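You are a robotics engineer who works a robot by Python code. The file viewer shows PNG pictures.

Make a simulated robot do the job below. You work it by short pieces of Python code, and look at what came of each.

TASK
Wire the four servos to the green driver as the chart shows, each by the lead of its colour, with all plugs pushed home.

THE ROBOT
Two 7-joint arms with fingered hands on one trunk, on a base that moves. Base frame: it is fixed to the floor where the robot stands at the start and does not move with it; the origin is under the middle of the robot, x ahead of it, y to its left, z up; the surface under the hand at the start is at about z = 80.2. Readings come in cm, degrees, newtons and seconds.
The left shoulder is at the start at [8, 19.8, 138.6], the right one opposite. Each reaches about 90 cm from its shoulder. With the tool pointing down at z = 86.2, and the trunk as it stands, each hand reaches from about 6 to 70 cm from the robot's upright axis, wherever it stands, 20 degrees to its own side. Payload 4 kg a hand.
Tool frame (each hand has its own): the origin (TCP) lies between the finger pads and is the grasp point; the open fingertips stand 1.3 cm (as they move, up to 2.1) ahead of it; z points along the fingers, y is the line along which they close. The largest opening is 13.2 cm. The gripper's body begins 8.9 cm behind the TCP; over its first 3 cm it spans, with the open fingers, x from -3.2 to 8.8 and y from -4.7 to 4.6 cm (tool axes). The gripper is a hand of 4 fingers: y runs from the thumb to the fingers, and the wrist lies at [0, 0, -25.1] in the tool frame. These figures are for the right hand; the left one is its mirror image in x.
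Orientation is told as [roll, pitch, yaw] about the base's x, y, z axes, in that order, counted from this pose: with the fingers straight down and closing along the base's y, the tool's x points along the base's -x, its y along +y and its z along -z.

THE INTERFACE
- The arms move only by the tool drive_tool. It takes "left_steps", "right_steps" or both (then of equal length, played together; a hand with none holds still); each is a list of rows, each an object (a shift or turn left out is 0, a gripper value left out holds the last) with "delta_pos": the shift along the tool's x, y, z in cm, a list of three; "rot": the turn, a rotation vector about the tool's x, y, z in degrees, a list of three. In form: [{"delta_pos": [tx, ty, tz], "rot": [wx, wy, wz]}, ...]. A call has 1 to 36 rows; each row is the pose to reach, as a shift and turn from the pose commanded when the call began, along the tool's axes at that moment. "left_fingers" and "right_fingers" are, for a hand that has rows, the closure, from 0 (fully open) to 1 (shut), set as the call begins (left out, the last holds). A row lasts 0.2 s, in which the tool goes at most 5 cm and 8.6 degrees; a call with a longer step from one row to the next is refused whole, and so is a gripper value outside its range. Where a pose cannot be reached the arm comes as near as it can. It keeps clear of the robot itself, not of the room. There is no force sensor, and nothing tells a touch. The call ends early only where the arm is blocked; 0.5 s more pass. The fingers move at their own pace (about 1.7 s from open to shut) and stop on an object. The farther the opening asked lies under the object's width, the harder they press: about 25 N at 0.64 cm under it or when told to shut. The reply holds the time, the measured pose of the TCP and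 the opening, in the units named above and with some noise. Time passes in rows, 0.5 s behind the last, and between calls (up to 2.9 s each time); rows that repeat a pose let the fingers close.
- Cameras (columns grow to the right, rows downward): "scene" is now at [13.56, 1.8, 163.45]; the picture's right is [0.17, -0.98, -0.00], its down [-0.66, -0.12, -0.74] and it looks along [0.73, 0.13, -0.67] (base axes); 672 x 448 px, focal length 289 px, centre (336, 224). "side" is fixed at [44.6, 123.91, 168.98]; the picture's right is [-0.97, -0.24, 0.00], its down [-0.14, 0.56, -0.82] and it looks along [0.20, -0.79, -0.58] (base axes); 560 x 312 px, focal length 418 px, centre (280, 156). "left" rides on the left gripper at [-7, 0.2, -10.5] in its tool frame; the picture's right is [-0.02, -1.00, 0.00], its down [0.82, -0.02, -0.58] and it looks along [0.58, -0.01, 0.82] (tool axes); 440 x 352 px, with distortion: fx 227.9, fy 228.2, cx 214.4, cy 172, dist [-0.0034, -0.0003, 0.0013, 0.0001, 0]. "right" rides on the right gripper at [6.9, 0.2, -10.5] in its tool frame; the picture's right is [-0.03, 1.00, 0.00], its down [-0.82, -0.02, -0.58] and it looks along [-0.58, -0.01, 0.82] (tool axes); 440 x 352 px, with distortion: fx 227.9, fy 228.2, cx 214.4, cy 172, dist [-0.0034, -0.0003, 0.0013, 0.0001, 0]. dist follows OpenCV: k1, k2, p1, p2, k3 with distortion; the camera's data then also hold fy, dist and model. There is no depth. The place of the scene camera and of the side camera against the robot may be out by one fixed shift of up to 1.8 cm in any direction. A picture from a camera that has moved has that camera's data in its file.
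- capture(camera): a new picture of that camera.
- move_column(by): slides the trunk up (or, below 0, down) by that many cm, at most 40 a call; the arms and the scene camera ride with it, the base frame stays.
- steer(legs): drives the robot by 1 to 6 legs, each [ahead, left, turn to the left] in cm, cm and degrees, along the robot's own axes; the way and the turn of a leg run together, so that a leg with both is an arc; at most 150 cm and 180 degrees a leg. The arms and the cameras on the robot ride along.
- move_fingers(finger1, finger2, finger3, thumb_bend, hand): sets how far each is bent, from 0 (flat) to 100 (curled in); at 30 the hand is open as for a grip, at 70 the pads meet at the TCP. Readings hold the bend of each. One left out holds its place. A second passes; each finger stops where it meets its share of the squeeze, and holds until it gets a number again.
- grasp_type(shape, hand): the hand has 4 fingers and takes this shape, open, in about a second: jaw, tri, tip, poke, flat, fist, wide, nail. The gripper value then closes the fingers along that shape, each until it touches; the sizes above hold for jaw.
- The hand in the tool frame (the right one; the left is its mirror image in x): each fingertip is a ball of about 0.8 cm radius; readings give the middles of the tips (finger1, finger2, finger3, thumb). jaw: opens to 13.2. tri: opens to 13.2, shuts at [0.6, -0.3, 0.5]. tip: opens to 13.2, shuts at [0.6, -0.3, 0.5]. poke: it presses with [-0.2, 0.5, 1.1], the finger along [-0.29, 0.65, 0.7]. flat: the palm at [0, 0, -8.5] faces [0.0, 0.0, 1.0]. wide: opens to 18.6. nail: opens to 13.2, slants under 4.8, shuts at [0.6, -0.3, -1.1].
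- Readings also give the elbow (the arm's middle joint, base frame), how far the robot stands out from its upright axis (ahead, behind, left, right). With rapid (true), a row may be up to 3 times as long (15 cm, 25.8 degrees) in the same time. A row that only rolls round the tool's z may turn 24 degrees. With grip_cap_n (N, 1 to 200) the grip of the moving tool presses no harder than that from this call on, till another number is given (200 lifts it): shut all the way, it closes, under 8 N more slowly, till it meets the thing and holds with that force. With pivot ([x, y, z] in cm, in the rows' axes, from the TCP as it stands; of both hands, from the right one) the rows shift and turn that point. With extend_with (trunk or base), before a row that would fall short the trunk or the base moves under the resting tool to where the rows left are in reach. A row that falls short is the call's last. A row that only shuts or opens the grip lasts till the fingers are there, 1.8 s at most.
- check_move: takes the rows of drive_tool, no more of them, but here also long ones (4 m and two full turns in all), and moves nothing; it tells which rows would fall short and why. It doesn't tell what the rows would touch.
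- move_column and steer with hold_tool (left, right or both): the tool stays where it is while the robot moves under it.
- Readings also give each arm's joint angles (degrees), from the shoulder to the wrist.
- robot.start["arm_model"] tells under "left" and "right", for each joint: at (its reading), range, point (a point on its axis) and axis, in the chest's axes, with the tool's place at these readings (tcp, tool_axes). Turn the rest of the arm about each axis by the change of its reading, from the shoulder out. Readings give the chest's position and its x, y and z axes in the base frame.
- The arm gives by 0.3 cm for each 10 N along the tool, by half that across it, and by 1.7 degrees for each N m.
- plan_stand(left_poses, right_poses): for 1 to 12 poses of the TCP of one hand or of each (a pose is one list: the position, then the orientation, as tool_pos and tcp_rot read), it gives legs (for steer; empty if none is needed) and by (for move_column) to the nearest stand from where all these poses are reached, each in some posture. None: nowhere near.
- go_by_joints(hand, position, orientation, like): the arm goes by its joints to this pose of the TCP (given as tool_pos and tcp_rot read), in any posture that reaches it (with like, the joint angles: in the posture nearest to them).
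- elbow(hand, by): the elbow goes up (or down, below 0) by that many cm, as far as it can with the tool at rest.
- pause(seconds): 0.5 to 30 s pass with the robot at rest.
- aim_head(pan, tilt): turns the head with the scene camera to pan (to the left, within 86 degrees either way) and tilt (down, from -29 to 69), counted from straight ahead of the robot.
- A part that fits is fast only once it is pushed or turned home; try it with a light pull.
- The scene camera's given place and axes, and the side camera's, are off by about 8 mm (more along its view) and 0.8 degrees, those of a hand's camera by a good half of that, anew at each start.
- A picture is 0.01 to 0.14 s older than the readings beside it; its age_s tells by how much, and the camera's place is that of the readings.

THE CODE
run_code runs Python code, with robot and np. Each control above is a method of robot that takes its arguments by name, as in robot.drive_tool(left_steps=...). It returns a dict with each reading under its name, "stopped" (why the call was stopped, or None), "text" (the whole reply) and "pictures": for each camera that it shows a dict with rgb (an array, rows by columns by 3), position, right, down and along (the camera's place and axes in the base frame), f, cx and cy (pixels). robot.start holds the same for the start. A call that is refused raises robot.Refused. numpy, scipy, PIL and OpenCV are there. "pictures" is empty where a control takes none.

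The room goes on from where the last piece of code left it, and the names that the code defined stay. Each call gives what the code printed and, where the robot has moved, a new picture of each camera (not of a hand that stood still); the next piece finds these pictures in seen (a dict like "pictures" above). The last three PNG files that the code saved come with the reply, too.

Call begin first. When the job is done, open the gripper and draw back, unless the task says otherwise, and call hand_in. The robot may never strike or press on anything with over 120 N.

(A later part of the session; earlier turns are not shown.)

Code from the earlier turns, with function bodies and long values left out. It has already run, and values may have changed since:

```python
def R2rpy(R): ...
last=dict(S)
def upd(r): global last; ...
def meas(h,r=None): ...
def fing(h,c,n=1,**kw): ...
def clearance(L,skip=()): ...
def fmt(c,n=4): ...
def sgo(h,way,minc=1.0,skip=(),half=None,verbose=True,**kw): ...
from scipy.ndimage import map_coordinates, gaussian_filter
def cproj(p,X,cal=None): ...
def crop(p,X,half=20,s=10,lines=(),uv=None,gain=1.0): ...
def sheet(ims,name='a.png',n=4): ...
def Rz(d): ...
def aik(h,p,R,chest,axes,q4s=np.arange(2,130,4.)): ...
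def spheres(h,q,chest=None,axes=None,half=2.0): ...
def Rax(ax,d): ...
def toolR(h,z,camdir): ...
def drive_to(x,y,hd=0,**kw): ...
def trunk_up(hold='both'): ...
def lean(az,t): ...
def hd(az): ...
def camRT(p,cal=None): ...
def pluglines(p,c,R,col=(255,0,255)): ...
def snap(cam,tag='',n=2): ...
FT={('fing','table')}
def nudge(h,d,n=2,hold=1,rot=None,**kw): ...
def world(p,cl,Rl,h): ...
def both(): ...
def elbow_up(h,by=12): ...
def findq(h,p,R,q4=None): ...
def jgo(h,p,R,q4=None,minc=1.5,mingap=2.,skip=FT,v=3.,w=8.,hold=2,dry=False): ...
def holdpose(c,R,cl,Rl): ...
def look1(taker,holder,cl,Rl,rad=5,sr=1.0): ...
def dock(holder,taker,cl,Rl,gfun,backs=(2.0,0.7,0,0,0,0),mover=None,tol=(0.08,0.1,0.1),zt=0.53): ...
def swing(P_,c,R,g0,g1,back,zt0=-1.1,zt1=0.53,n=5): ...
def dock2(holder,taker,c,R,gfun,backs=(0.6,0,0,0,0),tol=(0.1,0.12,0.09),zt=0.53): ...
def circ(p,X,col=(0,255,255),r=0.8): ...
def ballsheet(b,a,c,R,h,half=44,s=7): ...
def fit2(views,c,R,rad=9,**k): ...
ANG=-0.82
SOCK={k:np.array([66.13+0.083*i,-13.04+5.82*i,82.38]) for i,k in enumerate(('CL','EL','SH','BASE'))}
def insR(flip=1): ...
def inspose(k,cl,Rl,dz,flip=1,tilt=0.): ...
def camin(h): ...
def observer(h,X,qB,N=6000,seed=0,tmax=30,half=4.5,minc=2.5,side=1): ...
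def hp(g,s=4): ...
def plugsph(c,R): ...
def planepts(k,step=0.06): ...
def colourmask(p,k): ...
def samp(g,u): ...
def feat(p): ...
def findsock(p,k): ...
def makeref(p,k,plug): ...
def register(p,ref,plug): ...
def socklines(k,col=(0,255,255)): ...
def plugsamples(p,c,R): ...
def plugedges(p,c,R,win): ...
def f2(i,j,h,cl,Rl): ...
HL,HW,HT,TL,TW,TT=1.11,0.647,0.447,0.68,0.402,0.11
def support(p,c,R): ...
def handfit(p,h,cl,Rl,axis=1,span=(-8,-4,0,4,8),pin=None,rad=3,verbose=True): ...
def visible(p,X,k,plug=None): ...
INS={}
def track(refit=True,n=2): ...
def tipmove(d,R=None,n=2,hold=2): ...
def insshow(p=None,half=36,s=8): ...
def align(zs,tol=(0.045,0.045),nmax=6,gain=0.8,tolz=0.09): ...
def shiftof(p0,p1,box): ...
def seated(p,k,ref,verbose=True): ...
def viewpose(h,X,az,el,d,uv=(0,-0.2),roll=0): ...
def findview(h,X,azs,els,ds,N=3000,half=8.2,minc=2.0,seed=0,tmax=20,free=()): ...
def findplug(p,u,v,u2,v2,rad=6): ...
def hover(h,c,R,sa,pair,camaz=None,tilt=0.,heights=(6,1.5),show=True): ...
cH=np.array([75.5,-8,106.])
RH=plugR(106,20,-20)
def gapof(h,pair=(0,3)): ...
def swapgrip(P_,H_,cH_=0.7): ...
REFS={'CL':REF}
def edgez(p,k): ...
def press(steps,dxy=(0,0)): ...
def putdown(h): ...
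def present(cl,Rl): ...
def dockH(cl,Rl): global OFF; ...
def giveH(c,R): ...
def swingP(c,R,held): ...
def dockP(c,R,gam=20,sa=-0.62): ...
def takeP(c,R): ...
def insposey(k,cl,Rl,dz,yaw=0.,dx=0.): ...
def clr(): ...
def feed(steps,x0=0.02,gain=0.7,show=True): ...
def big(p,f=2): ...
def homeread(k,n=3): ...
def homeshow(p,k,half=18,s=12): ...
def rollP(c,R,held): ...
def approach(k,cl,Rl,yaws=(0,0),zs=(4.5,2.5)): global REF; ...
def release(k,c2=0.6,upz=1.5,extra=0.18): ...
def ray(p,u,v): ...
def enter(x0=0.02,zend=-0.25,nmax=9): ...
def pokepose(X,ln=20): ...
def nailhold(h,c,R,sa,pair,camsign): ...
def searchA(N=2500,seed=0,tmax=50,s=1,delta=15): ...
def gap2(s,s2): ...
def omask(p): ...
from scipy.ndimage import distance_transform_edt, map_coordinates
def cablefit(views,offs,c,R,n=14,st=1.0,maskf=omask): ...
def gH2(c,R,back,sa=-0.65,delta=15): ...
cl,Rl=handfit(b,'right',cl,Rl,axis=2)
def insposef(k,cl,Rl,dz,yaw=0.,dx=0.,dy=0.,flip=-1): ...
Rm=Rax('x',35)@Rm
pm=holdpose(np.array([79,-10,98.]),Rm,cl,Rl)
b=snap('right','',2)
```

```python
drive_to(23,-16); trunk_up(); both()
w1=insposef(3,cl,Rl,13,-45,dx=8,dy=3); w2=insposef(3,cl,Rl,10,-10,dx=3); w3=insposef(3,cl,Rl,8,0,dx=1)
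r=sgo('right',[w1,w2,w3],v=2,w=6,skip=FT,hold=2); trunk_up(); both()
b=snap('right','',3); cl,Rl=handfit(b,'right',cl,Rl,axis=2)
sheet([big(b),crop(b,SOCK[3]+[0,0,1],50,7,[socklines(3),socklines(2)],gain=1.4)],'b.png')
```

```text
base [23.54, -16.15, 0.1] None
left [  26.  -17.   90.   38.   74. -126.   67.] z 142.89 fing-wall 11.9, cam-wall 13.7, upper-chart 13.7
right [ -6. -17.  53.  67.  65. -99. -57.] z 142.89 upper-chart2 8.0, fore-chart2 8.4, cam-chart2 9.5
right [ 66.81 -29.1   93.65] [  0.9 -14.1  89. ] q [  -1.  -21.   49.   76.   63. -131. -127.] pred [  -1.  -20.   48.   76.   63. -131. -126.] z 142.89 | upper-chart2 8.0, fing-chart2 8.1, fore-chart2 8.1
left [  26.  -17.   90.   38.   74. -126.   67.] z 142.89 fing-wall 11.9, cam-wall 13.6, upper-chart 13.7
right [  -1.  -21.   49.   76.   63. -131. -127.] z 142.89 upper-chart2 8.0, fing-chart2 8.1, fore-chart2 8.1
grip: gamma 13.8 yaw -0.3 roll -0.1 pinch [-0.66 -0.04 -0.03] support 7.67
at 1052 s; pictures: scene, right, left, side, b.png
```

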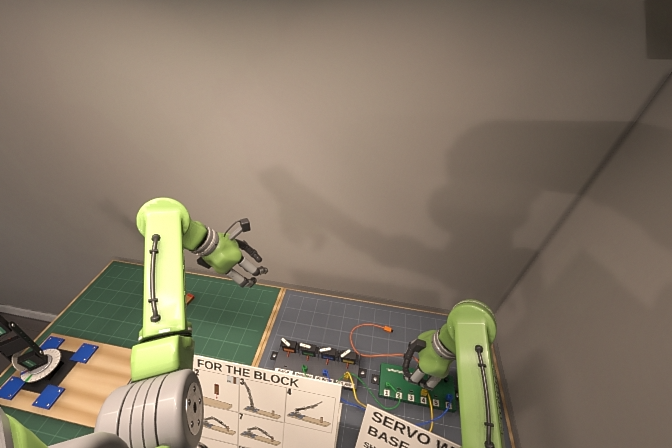

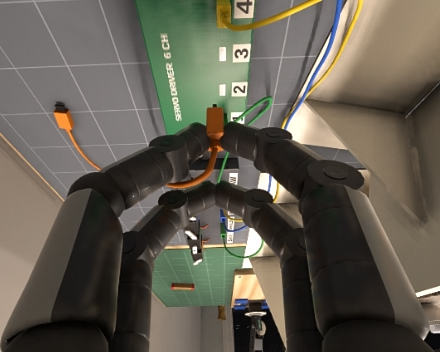

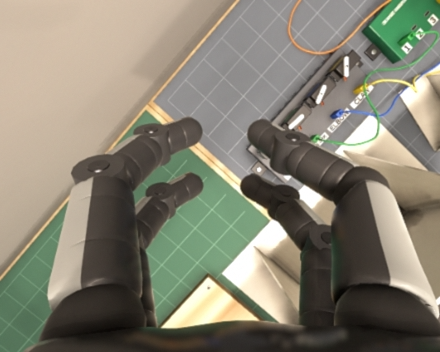

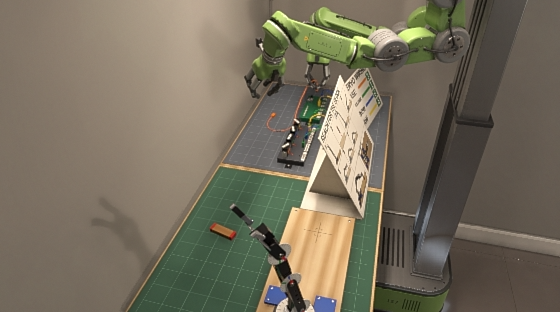

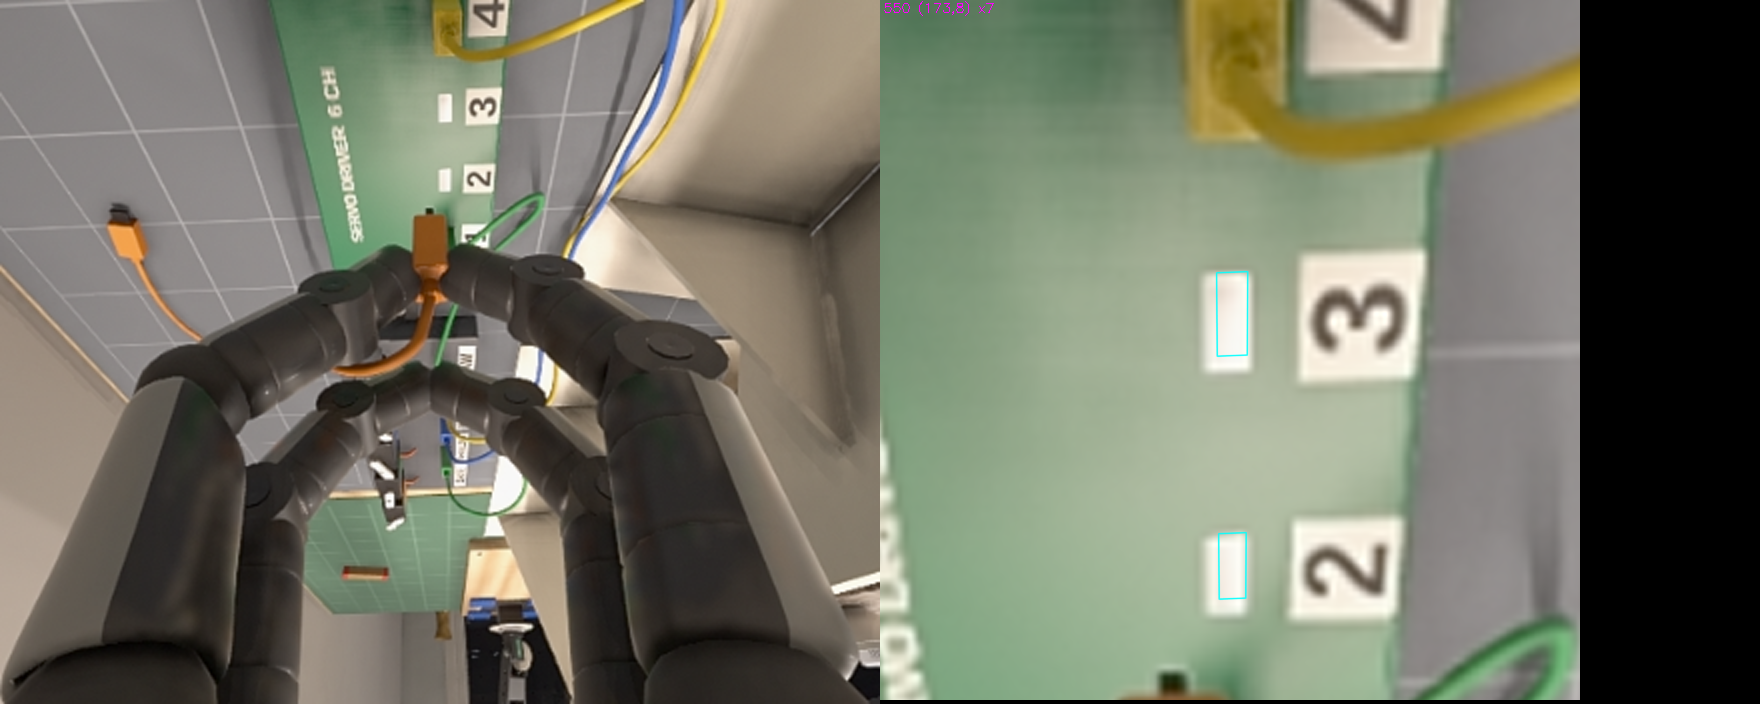

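```python
r=sgo('right',[insposef(3,cl,Rl,4.5,0,dx=0.05,dy=0.1)],v=1.2,skip=FT,hold=2); elbow_up('right',4); both()
b=snap('right','',3); cl,Rl=handfit(b,'right',cl,Rl,axis=2)
sheet([big(b),crop(b,SOCK[3]+[0,0,0.5],44,8,[socklines(3),socklines(2),pluglines(b,*world(b,cl,Rl,'right'))],gain=1.2)],'b.png')
```

```text
right [ 66.28 -29.11  90.44] [  0.  -13.9  89.2] q [  -1.  -21.   43.   77.   57. -123. -133.] pred [  -2.  -20.   43.   77.   57. -123. -132.] z 142.89 | fing-driver 6.2, fore-chart2 6.3, upper-chart2 7.1
left [  26.  -17.   89.   38.   74. -125.   66.] z 143.27 fing-wall 11.9, cam-wall 13.6, fing-chart 13.8
right [  -1.  -30.   64.   59.   51. -113. -140.] z 143.27 fing-driver 6.2, fing-chart2 7.6, body-chart2 7.9
grip: gamma 13.6 yaw 0.1 roll -1.0 pinch [-0.66 -0.04 -0.02] support 8.07
at 1055 s; pictures: scene, right, side, b.png
```

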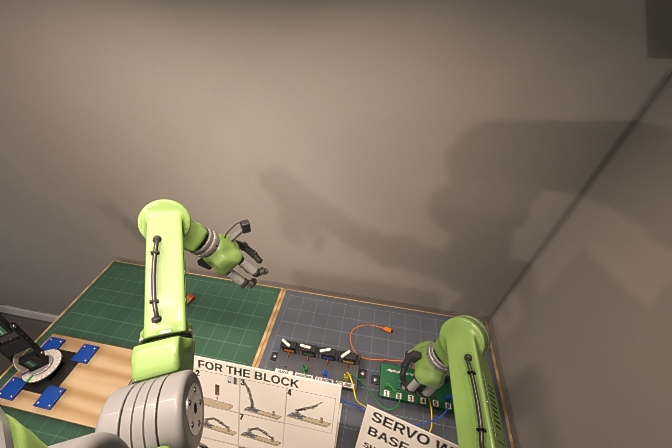

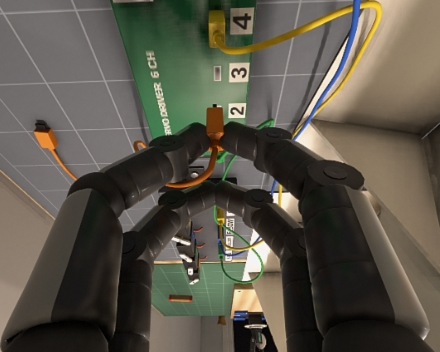

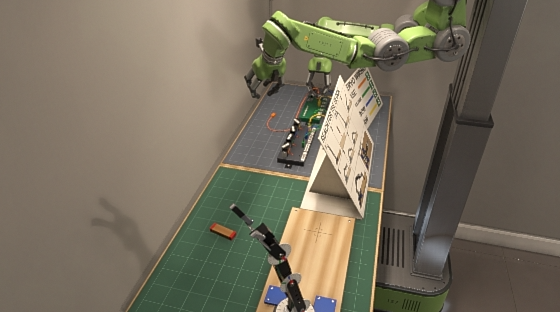

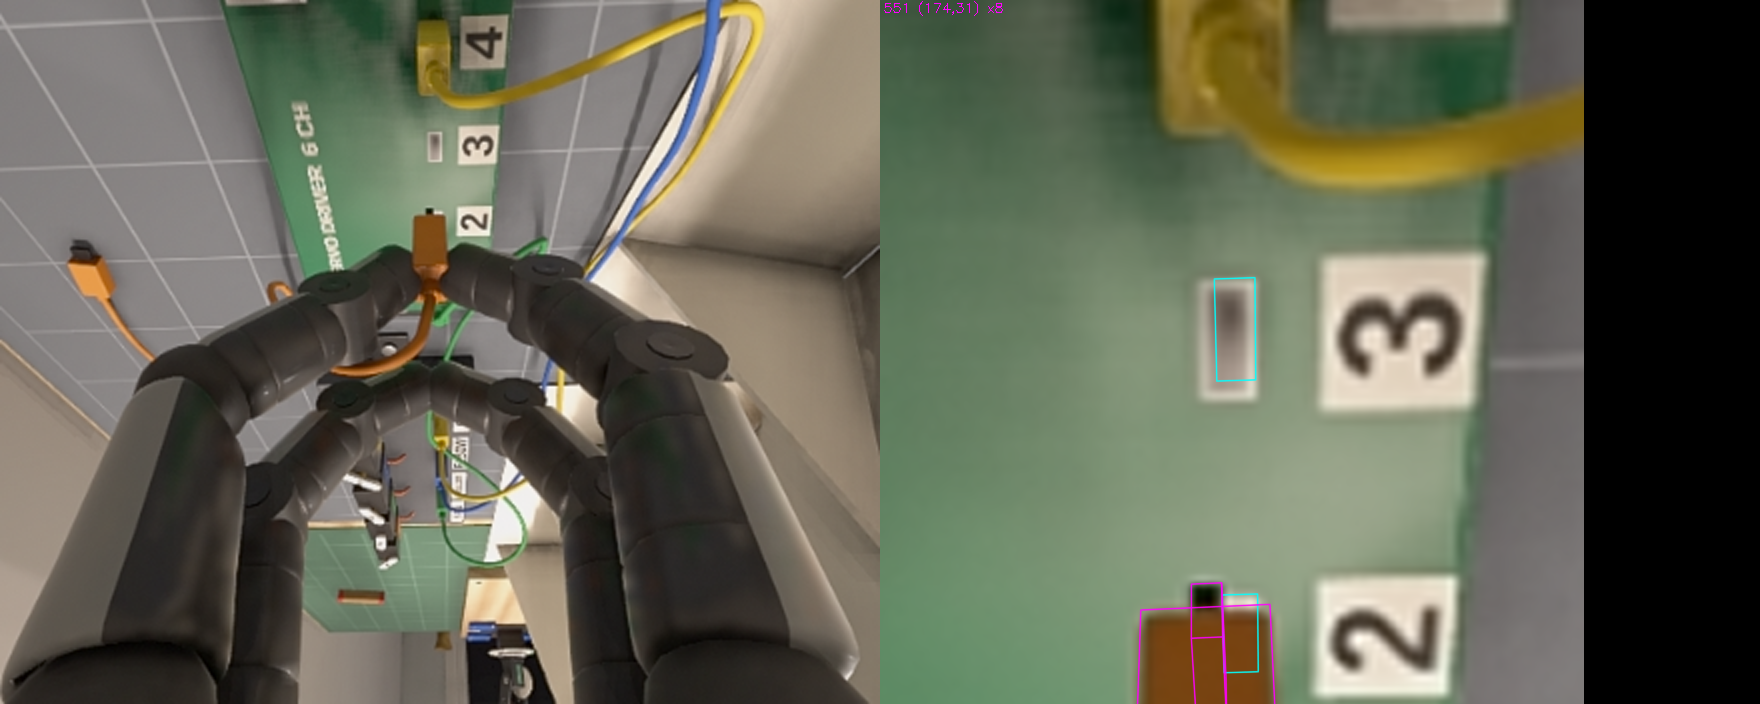

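```python
k=3; RI=insR(-1)
REF=makeref(b,k,world(b,cl,Rl,'right')); INS.update(h='right',k=k,cl=cl,Rl=Rl,ref=REF,axis=2); track(refit=False)
im=insshow(half=44,s=5)
tipmove(np.array([0,0,2.5])-INS['e'],RI)
b=snap('right','',3); cl,Rl=handfit(b,'right',cl,Rl,axis=2); track(refit=False); REF=makeref(b,k,world(b,cl,Rl,'right')); REFS['3f']=REF; INS.update(cl=cl,Rl=Rl,ref=REF); track(refit=False); im+=insshow(half=44,s=5)
sheet(im,'b.png')
tipmove(np.array([0,0,1.1])-INS['e'],RI); track(refit=False); sheet(insshow(half=30,s=12),'a.png'); clr()
```

```text
slot offset [0.08 0.1  0.  ] contrast 28.7 ref points 2134
tip [ 0.2  -0.03  4.59] sight [0.25 3.06] tilt x,y [-0.2  0.2] yaw 1.1 reg 1.00 [-0.08 -0.1  -0.  ] z 143.27
grip: gamma 13.7 yaw 0.0 roll -1.3 pinch [-0.66 -0.04 -0.02] support 8.29
tip [-0.03  0.08  2.56] sight [0.03 1.8 ] tilt x,y [-0.2  0.2] yaw 0.0 reg 0.94 [-0.04 -0.02  0.01] z 143.27
slot offset [ 0.04 -0.    0.  ] contrast 35.2 ref points 1900
tip [-0.02  0.1   2.55] sight [0.03 1.81] tilt x,y [-0.2  0.1] yaw 0.3 reg 1.00 [-0.04  0.   -0.  ] z 143.27
tip [-0.    0.02  1.05] sight [0.03 0.71] tilt x,y [ 0.2 -0.4] yaw -0.2 reg 0.91 [-0.13 -0.08  0.02] z 143.27
  q [  -2.  -28.   58.   58.   47. -106. -143.] fing-driver 2.7, fore-chart2 5.7, fing-chart2 6.3
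at 1057 s; pictures: scene, right, side, b.png, a.png
```

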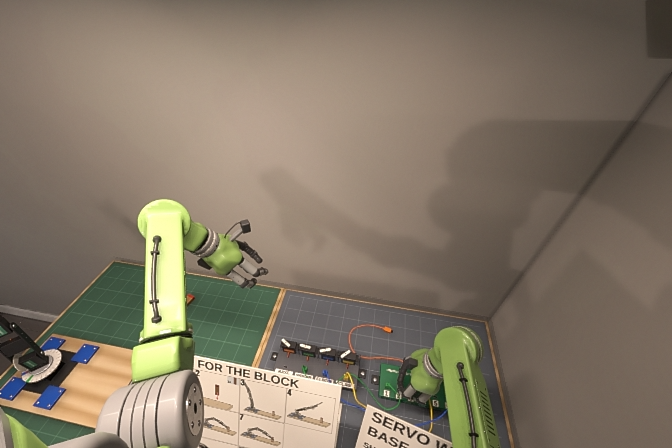

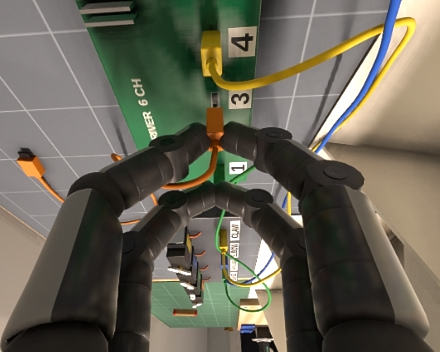

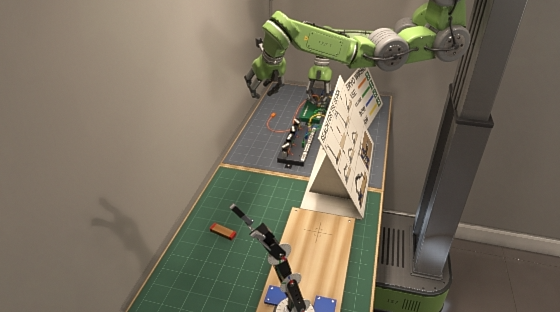

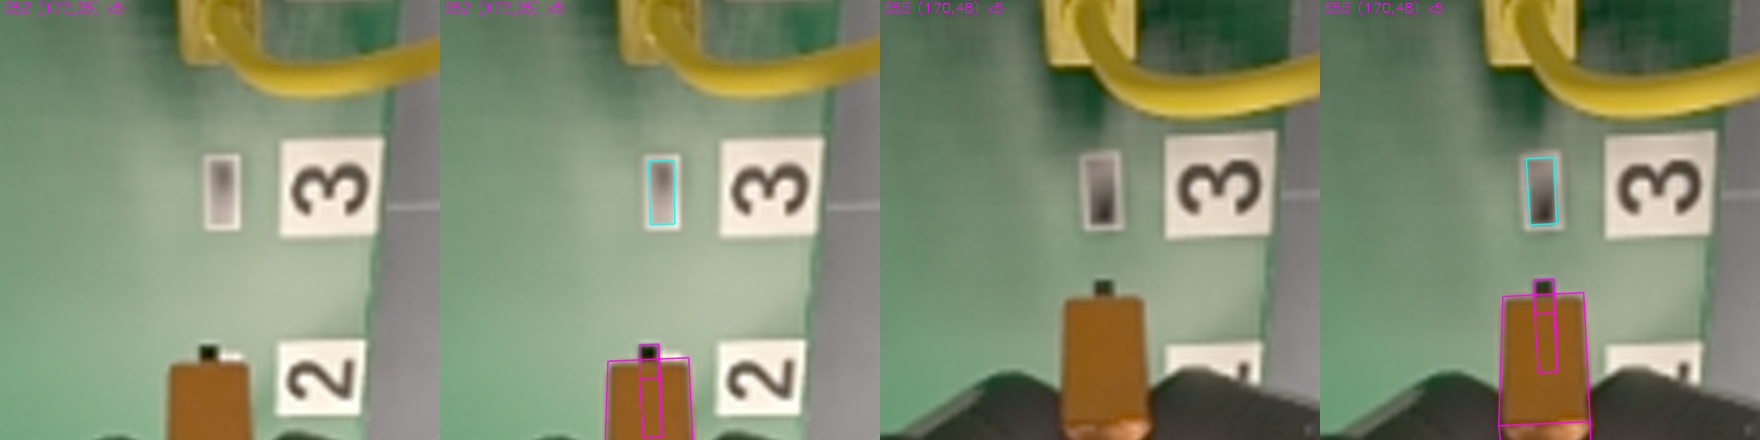

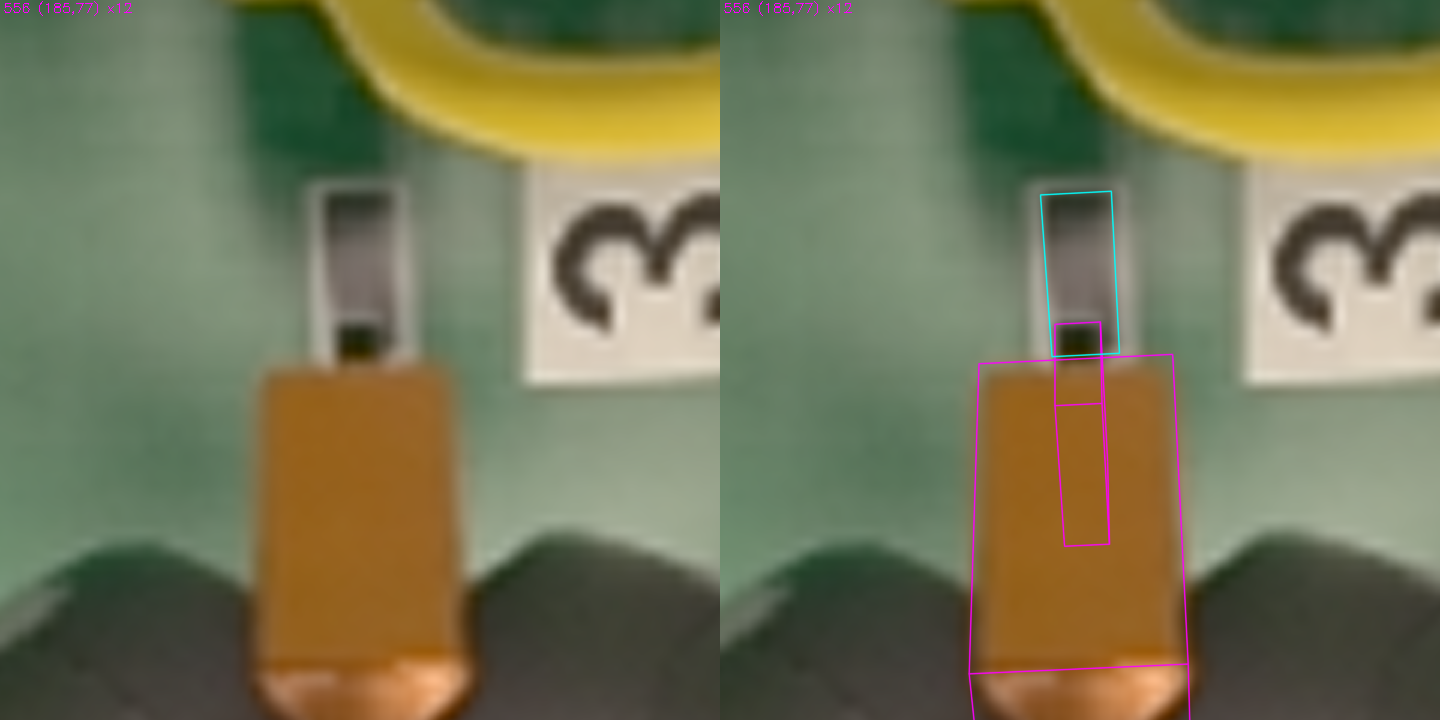

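```python
tipmove(np.array([0,0,0.55])-INS['e'],RI); track(refit=False); im=insshow(half=22,s=10)
tipmove(np.array([0,0,0.25])-INS['e']*[.7,.7,1]); track(refit=False); im+=insshow(half=22,s=10); sheet(im,'a.png'); clr()
```

```text
tip [ 0.06 -0.    0.67] sight [0.08 0.45] tilt x,y [0.1 0.1] yaw -0.2 reg 0.93 [-0.08  0.02  0.2 ] z 143.27
tip [-0.08 -0.04  0.26] sight [-0.07  0.14] tilt x,y [0.2 0.1] yaw -0.2 reg 0.91 [-0.09 -0.09  0.02] z 143.27
  q [  -1.  -27.   57.   58.   47. -104. -144.] fing-driver 1.9, fore-chart2 5.1, fing-chart2 6.1
at 1059 s; pictures: scene, right, side, a.png
```

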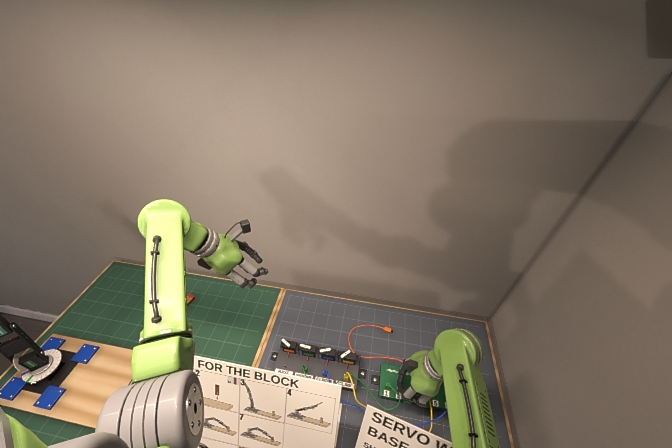

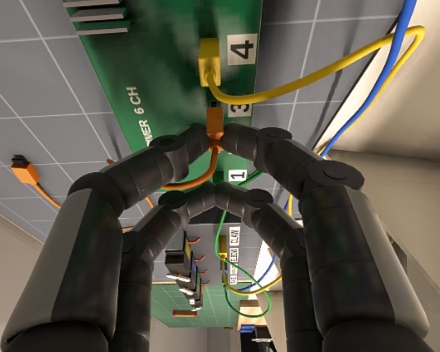

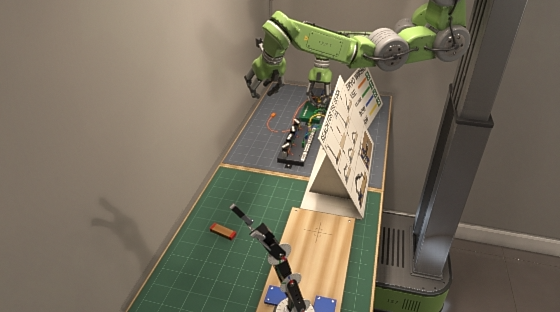

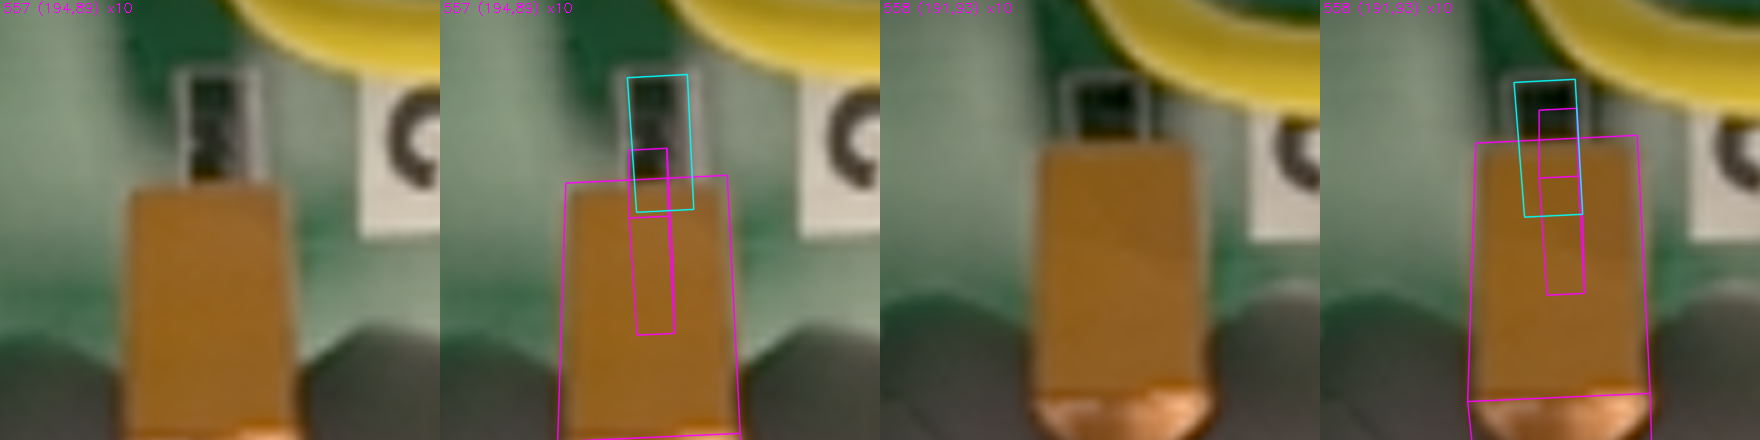

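```python
enter(x0=0.0); print(last['right_fingertips']); b=INS['p']; 
p_=snap('right','',2); handfit(p_,'right',cl,Rl,axis=2)
```

```text
tip [-0.02  0.02  0.14] sight [-0.02  0.12] tilt x,y [-0.   0.2] yaw -0.1 reg 0.92 [ 0.04 -0.03  0.01] z 143.27
tip [-0.02 -0.   -0.04] sight [-0.02 -0.03] tilt x,y [0.  0.1] yaw -0.1 reg 0.91 [ 0.07 -0.04 -0.03] z 143.28
tip [ 0.    0.05 -0.15] sight [-0.   -0.06] tilt x,y [0.1 0. ] yaw -0.2 reg 0.91 [-0.18 -0.02  0.02] z 143.37
tip [ 0.04  0.06 -0.26] sight [ 0.03 -0.12] tilt x,y [ 0.2 -0.1] yaw -0.2 reg 0.92 [-0.08  0.01  0.07] z 143.37
[[1.76, 0.94, 0.42], [-1.81, 0.53, 0.22], [-1.83, -0.49, 0.31], [1.8, -0.89, 0.47]]
grip: gamma 14.6 yaw -1.7 roll -0.1 pinch [-0.64 -0.01 -0.07] support 6.30
at 1062 s; pictures: scene, right, side, a.png
```

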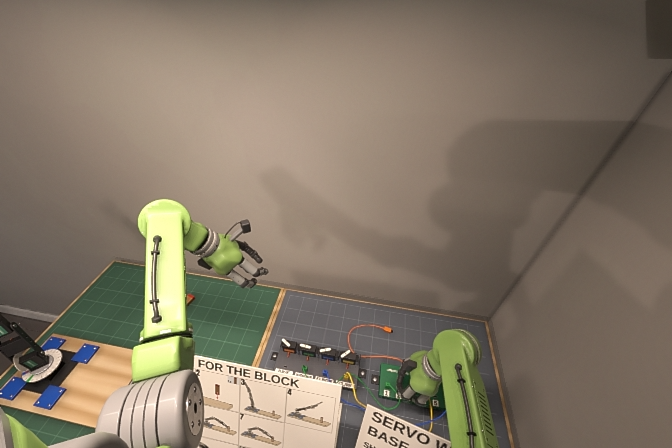

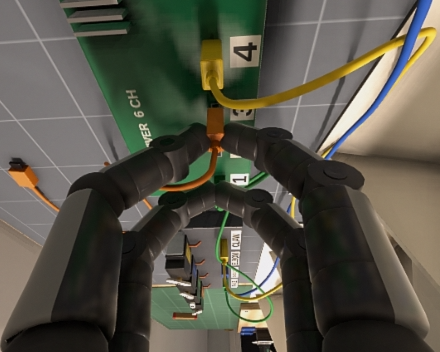

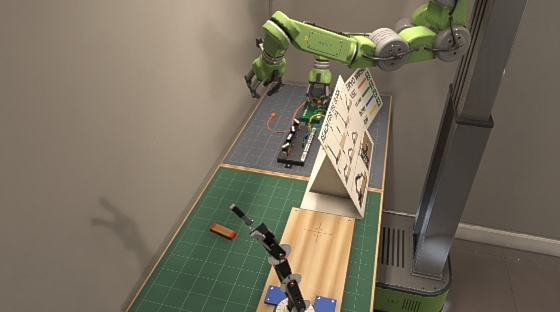

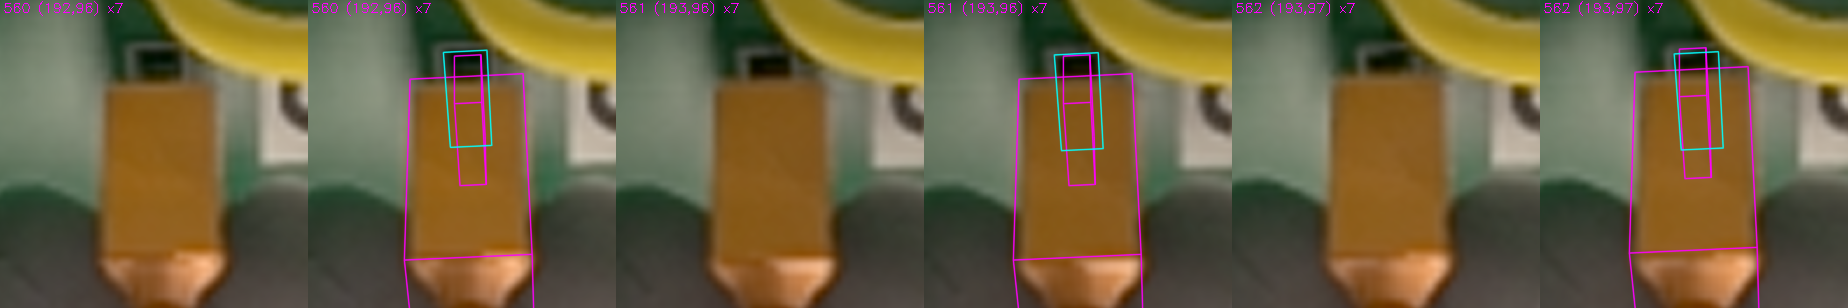

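```python
def edgezY(p,k):
    o=camRT(p)[1]; sg=np.sign(o[1]-SOCK[k][1]); out=[]
    rgb=gaussian_filter(p['rgb'].astype(float),(0.4,0.4,0)); zs=np.arange(-0.4,0.7,0.01)
    for z0 in (0,2*HL):
        prof=[]
        for z in zs:
            X=SOCK[k]+np.array([[x,sg*HW,z0+z] for x in np.linspace(-.0,.33,9)])@Rz(ANG).T; u=cproj(p,X)
            prof.append([map_coordinates(rgb[:,:,ch],u[:,::-1].T,order=3,prefilter=False,mode='nearest').mean() for ch in range(3)])
        g=np.linalg.norm(np.gradient(gaussian_filter(np.array(prof),(3,0)),axis=0),axis=1); out.append(zs[g.argmax()])
    return np.array(out)
def feedY(steps,gain=0.7):
    im=[]
    for s in steps:
        e=INS['e']; tipmove([np.clip(-e[0]*gain,-.15,.15),np.clip(-e[1]*gain,-.15,.15),-s],n=2); p=track(refit=False); print('   edges',edgezY(p,3),last['right_fingertips'][0],last['right_fingertips'][3])
        im+=insshow(half=22,s=7)
    sheet(im,'a.png',n=6)
print(edgezY(INS['p'],3))
feedY([0.2,0.2,0.2])
```

```text
[0.57 0.57]
tip [ 0.05 -0.02 -0.38] sight [ 0.04 -0.27] tilt x,y [0. 0.] yaw -0.2 reg 0.90 [-0.18 -0.11 -0.  ] z 143.37
   edges [0.38 0.55] [1.76, 0.94, 0.42] [1.8, -0.89, 0.47]
tip [-0.01  0.01 -0.63] sight [-0.03 -0.42] tilt x,y [ 0.1 -0.1] yaw -0.1 reg 0.89 [-0.06 -0.1   0.02] z 143.36
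   edges [0.15 0.34] [1.76, 0.94, 0.42] [1.8, -0.89, 0.47]
tip [ 0.03 -0.04 -0.75] sight [ 0.01 -0.53] tilt x,y [ 0.2 -0.1] yaw -0.2 reg 0.90 [-0.    0.01  0.03] z 143.37
   edges [ 0.06 -0.02] [1.76, 0.94, 0.42] [1.8, -0.89, 0.47]
at 1065 s; pictures: scene, right, side, a.png
```

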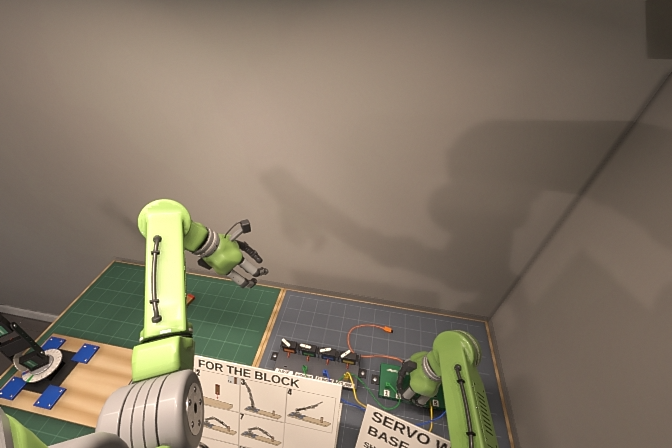

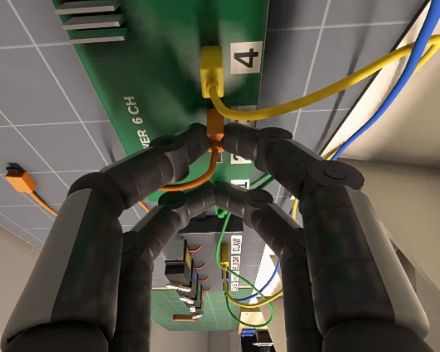

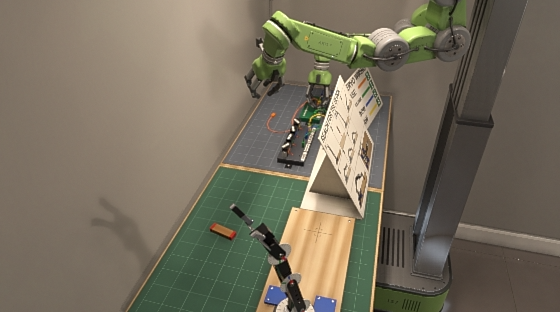

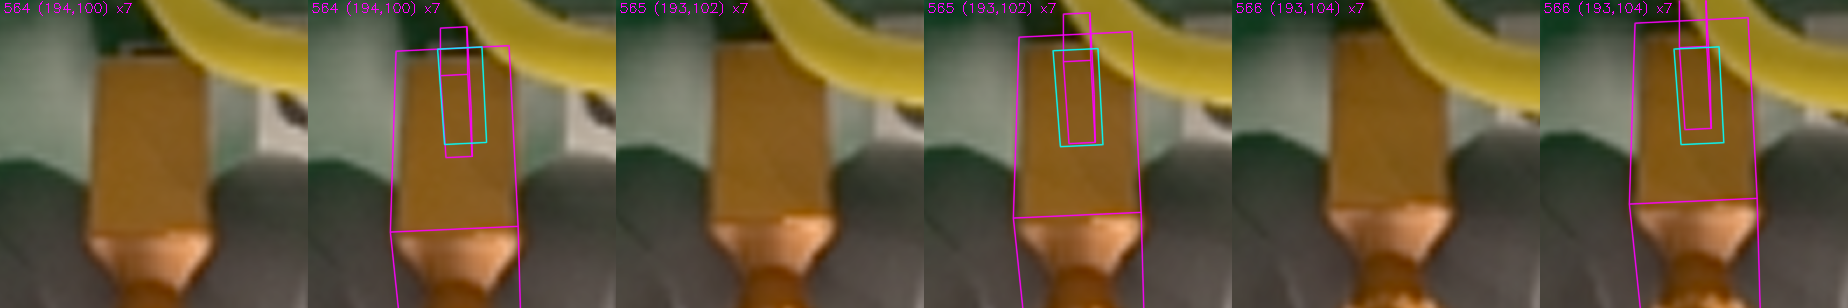

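```python
feedY([0.2,0.18,0.15],gain=0.4); print(meas('right')[0])
```

```text
tip [ 0.03 -0.04 -0.76] sight [ 0.   -0.54] tilt x,y [ 0.3 -0.2] yaw -0.2 reg 0.90 [-0.01  0.01  0.05] z 143.19
   edges [0.06 0.21] [1.76, 0.94, 0.42] [1.88, -0.81, 0.38]
tip [ 0.08 -0.05 -0.77] sight [ 0.05 -0.57] tilt x,y [ 0.4 -0. ] yaw 0.2 reg 0.90 [-0.09 -0.13  0.02] z 143.39
   edges [0.04 0.42] [1.76, 0.94, 0.42] [1.88, -0.81, 0.38]
tip [ 0.1  -0.05 -0.79] sight [ 0.07 -0.58] tilt x,y [ 0.4 -0.1] yaw 0.2 reg 0.90 [-0.09 -0.14  0.03] z 143.39
   edges [0.05 0.44] [1.76, 0.94, 0.42] [1.88, -0.81, 0.38]
[ 66.04 -28.92  84.92]
at 1068 s; pictures: scene, side, a.png
```

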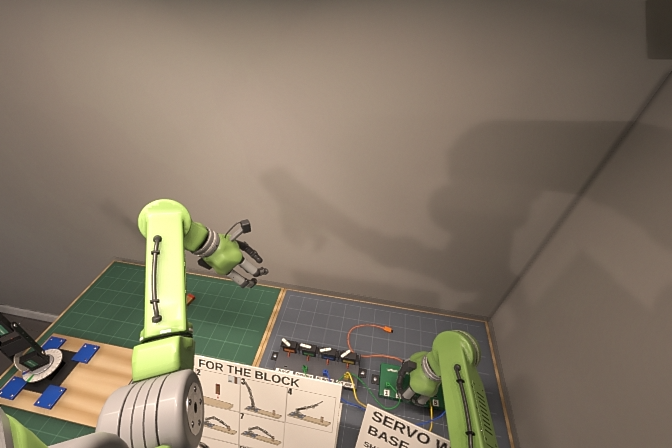

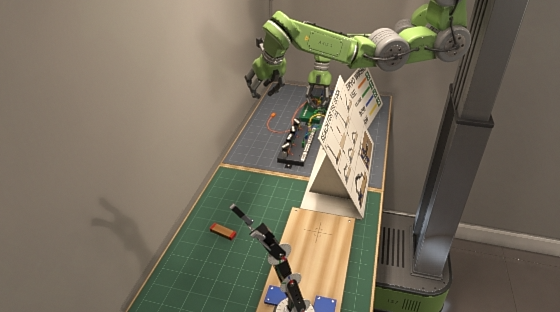

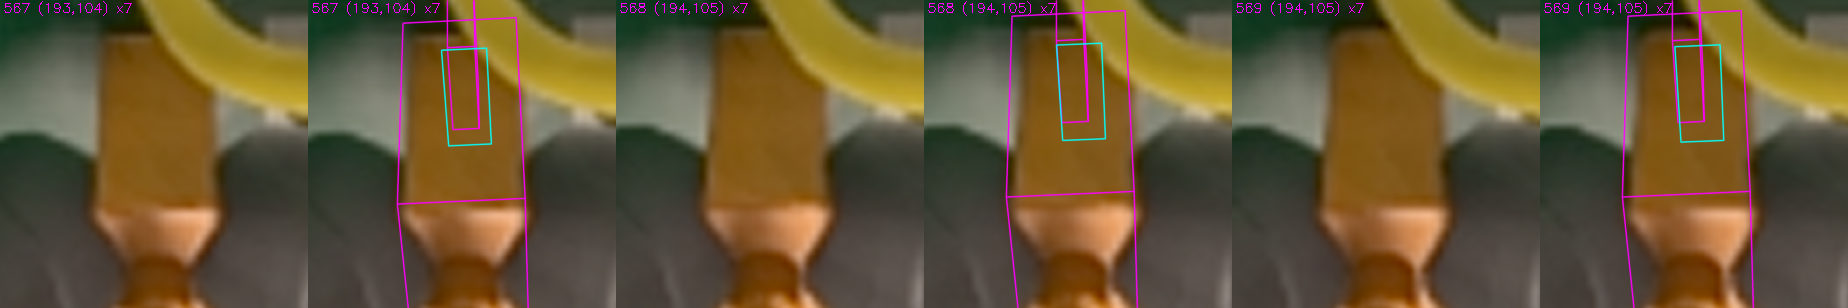

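```python
tipmove([-0.05,0.03,0.45],n=2); fing('right',0.8); p=snap('right','',3); print(register(p,REFS['3f'],(SOCK[3]+[0,0,HL],insR(-1)))[1],edgezY(p,3))
im=[crop(p,SOCK[3]+[0,0,1],22,10,gain=1.7),crop(p,SOCK[3]+[0,0,1],22,10,[pluglines(p,SOCK[3]+[0,0,HL],insR())],gain=1.7)]
Rt=meas('right')[1]; nudge('right',-Rt[:,2]*2.0,n=3,hold=2); fing('right',0.74); p=snap('right','',3); print(register(p,REFS['3f'],(SOCK[3]+[0,0,HL],insR(-1)))[1],edgezY(p,3))
im+=[crop(p,SOCK[3]+[0,0,1],22,10,gain=1.7),crop(p,SOCK[3]+[0,0,1],22,10,[pluglines(p,SOCK[3]+[0,0,HL],insR())],gain=1.7)]; sheet(im,'a.png'); sheet([big(p)],'b.png')
```

```text
0.8756429 [0.08 0.05]
0.8250886 [0.06 0.1 ]
at 1072 s; pictures: scene, right, side, a.png, b.png
```

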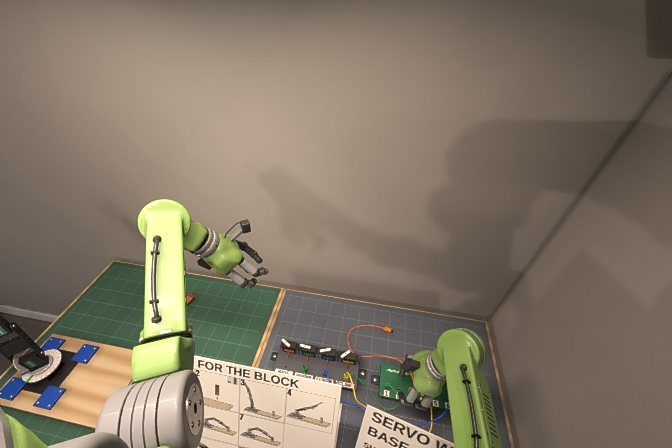

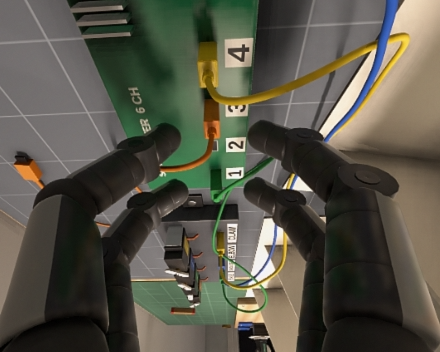

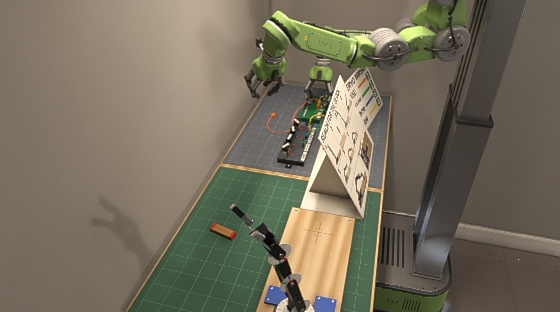

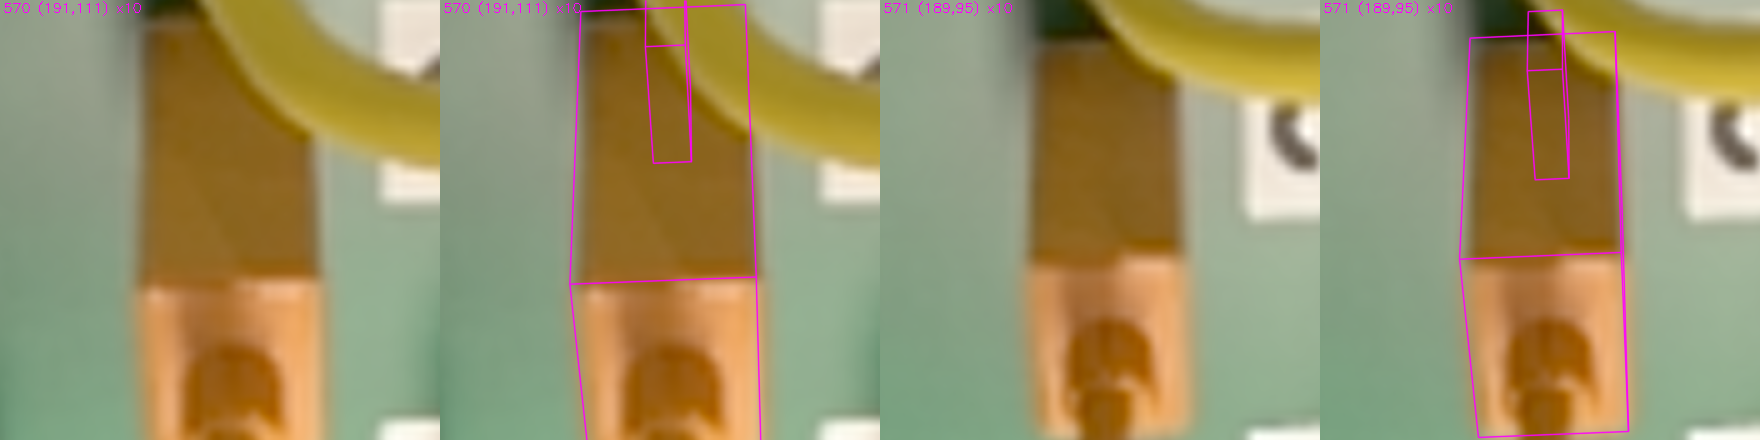

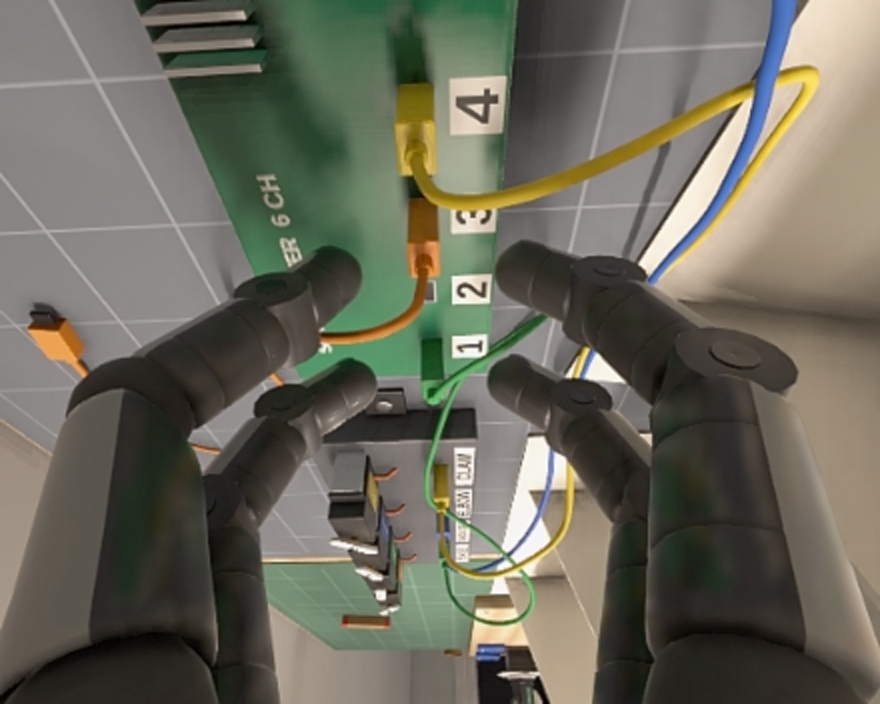

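```python
p,Rt=meas('right'); sgo('right',[(p-Rt[:,2]*4,Rt),(p-Rt[:,2]*4+[1,0,5],Rt)],v=1.5,skip=FT)
b=snap('right','',1); im=[big(b)]
jgo('right',[76,-24,100],toolR('right',lean(0,3),hd(-150)),q4=40); trunk_up(); both()
b=snap('right','',2); sheet(im+[big(b)],'b.png')
print(cH,RH.round(2))
```

```text
right [ 66.8  -30.58  95.42] [ -0.3 -14.1  88.2] q [   1.  -33.   72.   60.   57. -123. -135.] pred [   1.  -33.   72.   60.   56. -122. -135.] z 143.26 | fing-chart2 7.7, body-chart2 9.4, fing-driver 10.9
right [ 76.04 -23.69 100.19] err 0.4 q [ -15.   -2.   74.   26.   45. -126.  -61.] plan [ -14.    1.   63.   39.   50. -133.  -56.] z 143.26 neck-wall 11.3, body-wall 11.4 | path fing-chart2 8.8 gap 26.0
left [  26.  -17.   89.   38.   74. -125.   66.] z 143.26 fing-wall 11.8, cam-wall 13.5, upper-chart 13.8
right [ -15.   -2.   74.   26.   45. -126.  -61.] z 143.26 neck-wall 11.3, body-wall 11.4, fore-wall 12.1
[ 75.5  -8.  106. ] [[-0.26 -0.94 -0.24]
 [ 0.9  -0.15 -0.4 ]
 [ 0.34 -0.32  0.88]]
at 1076 s; pictures: scene, right, side, b.png
```

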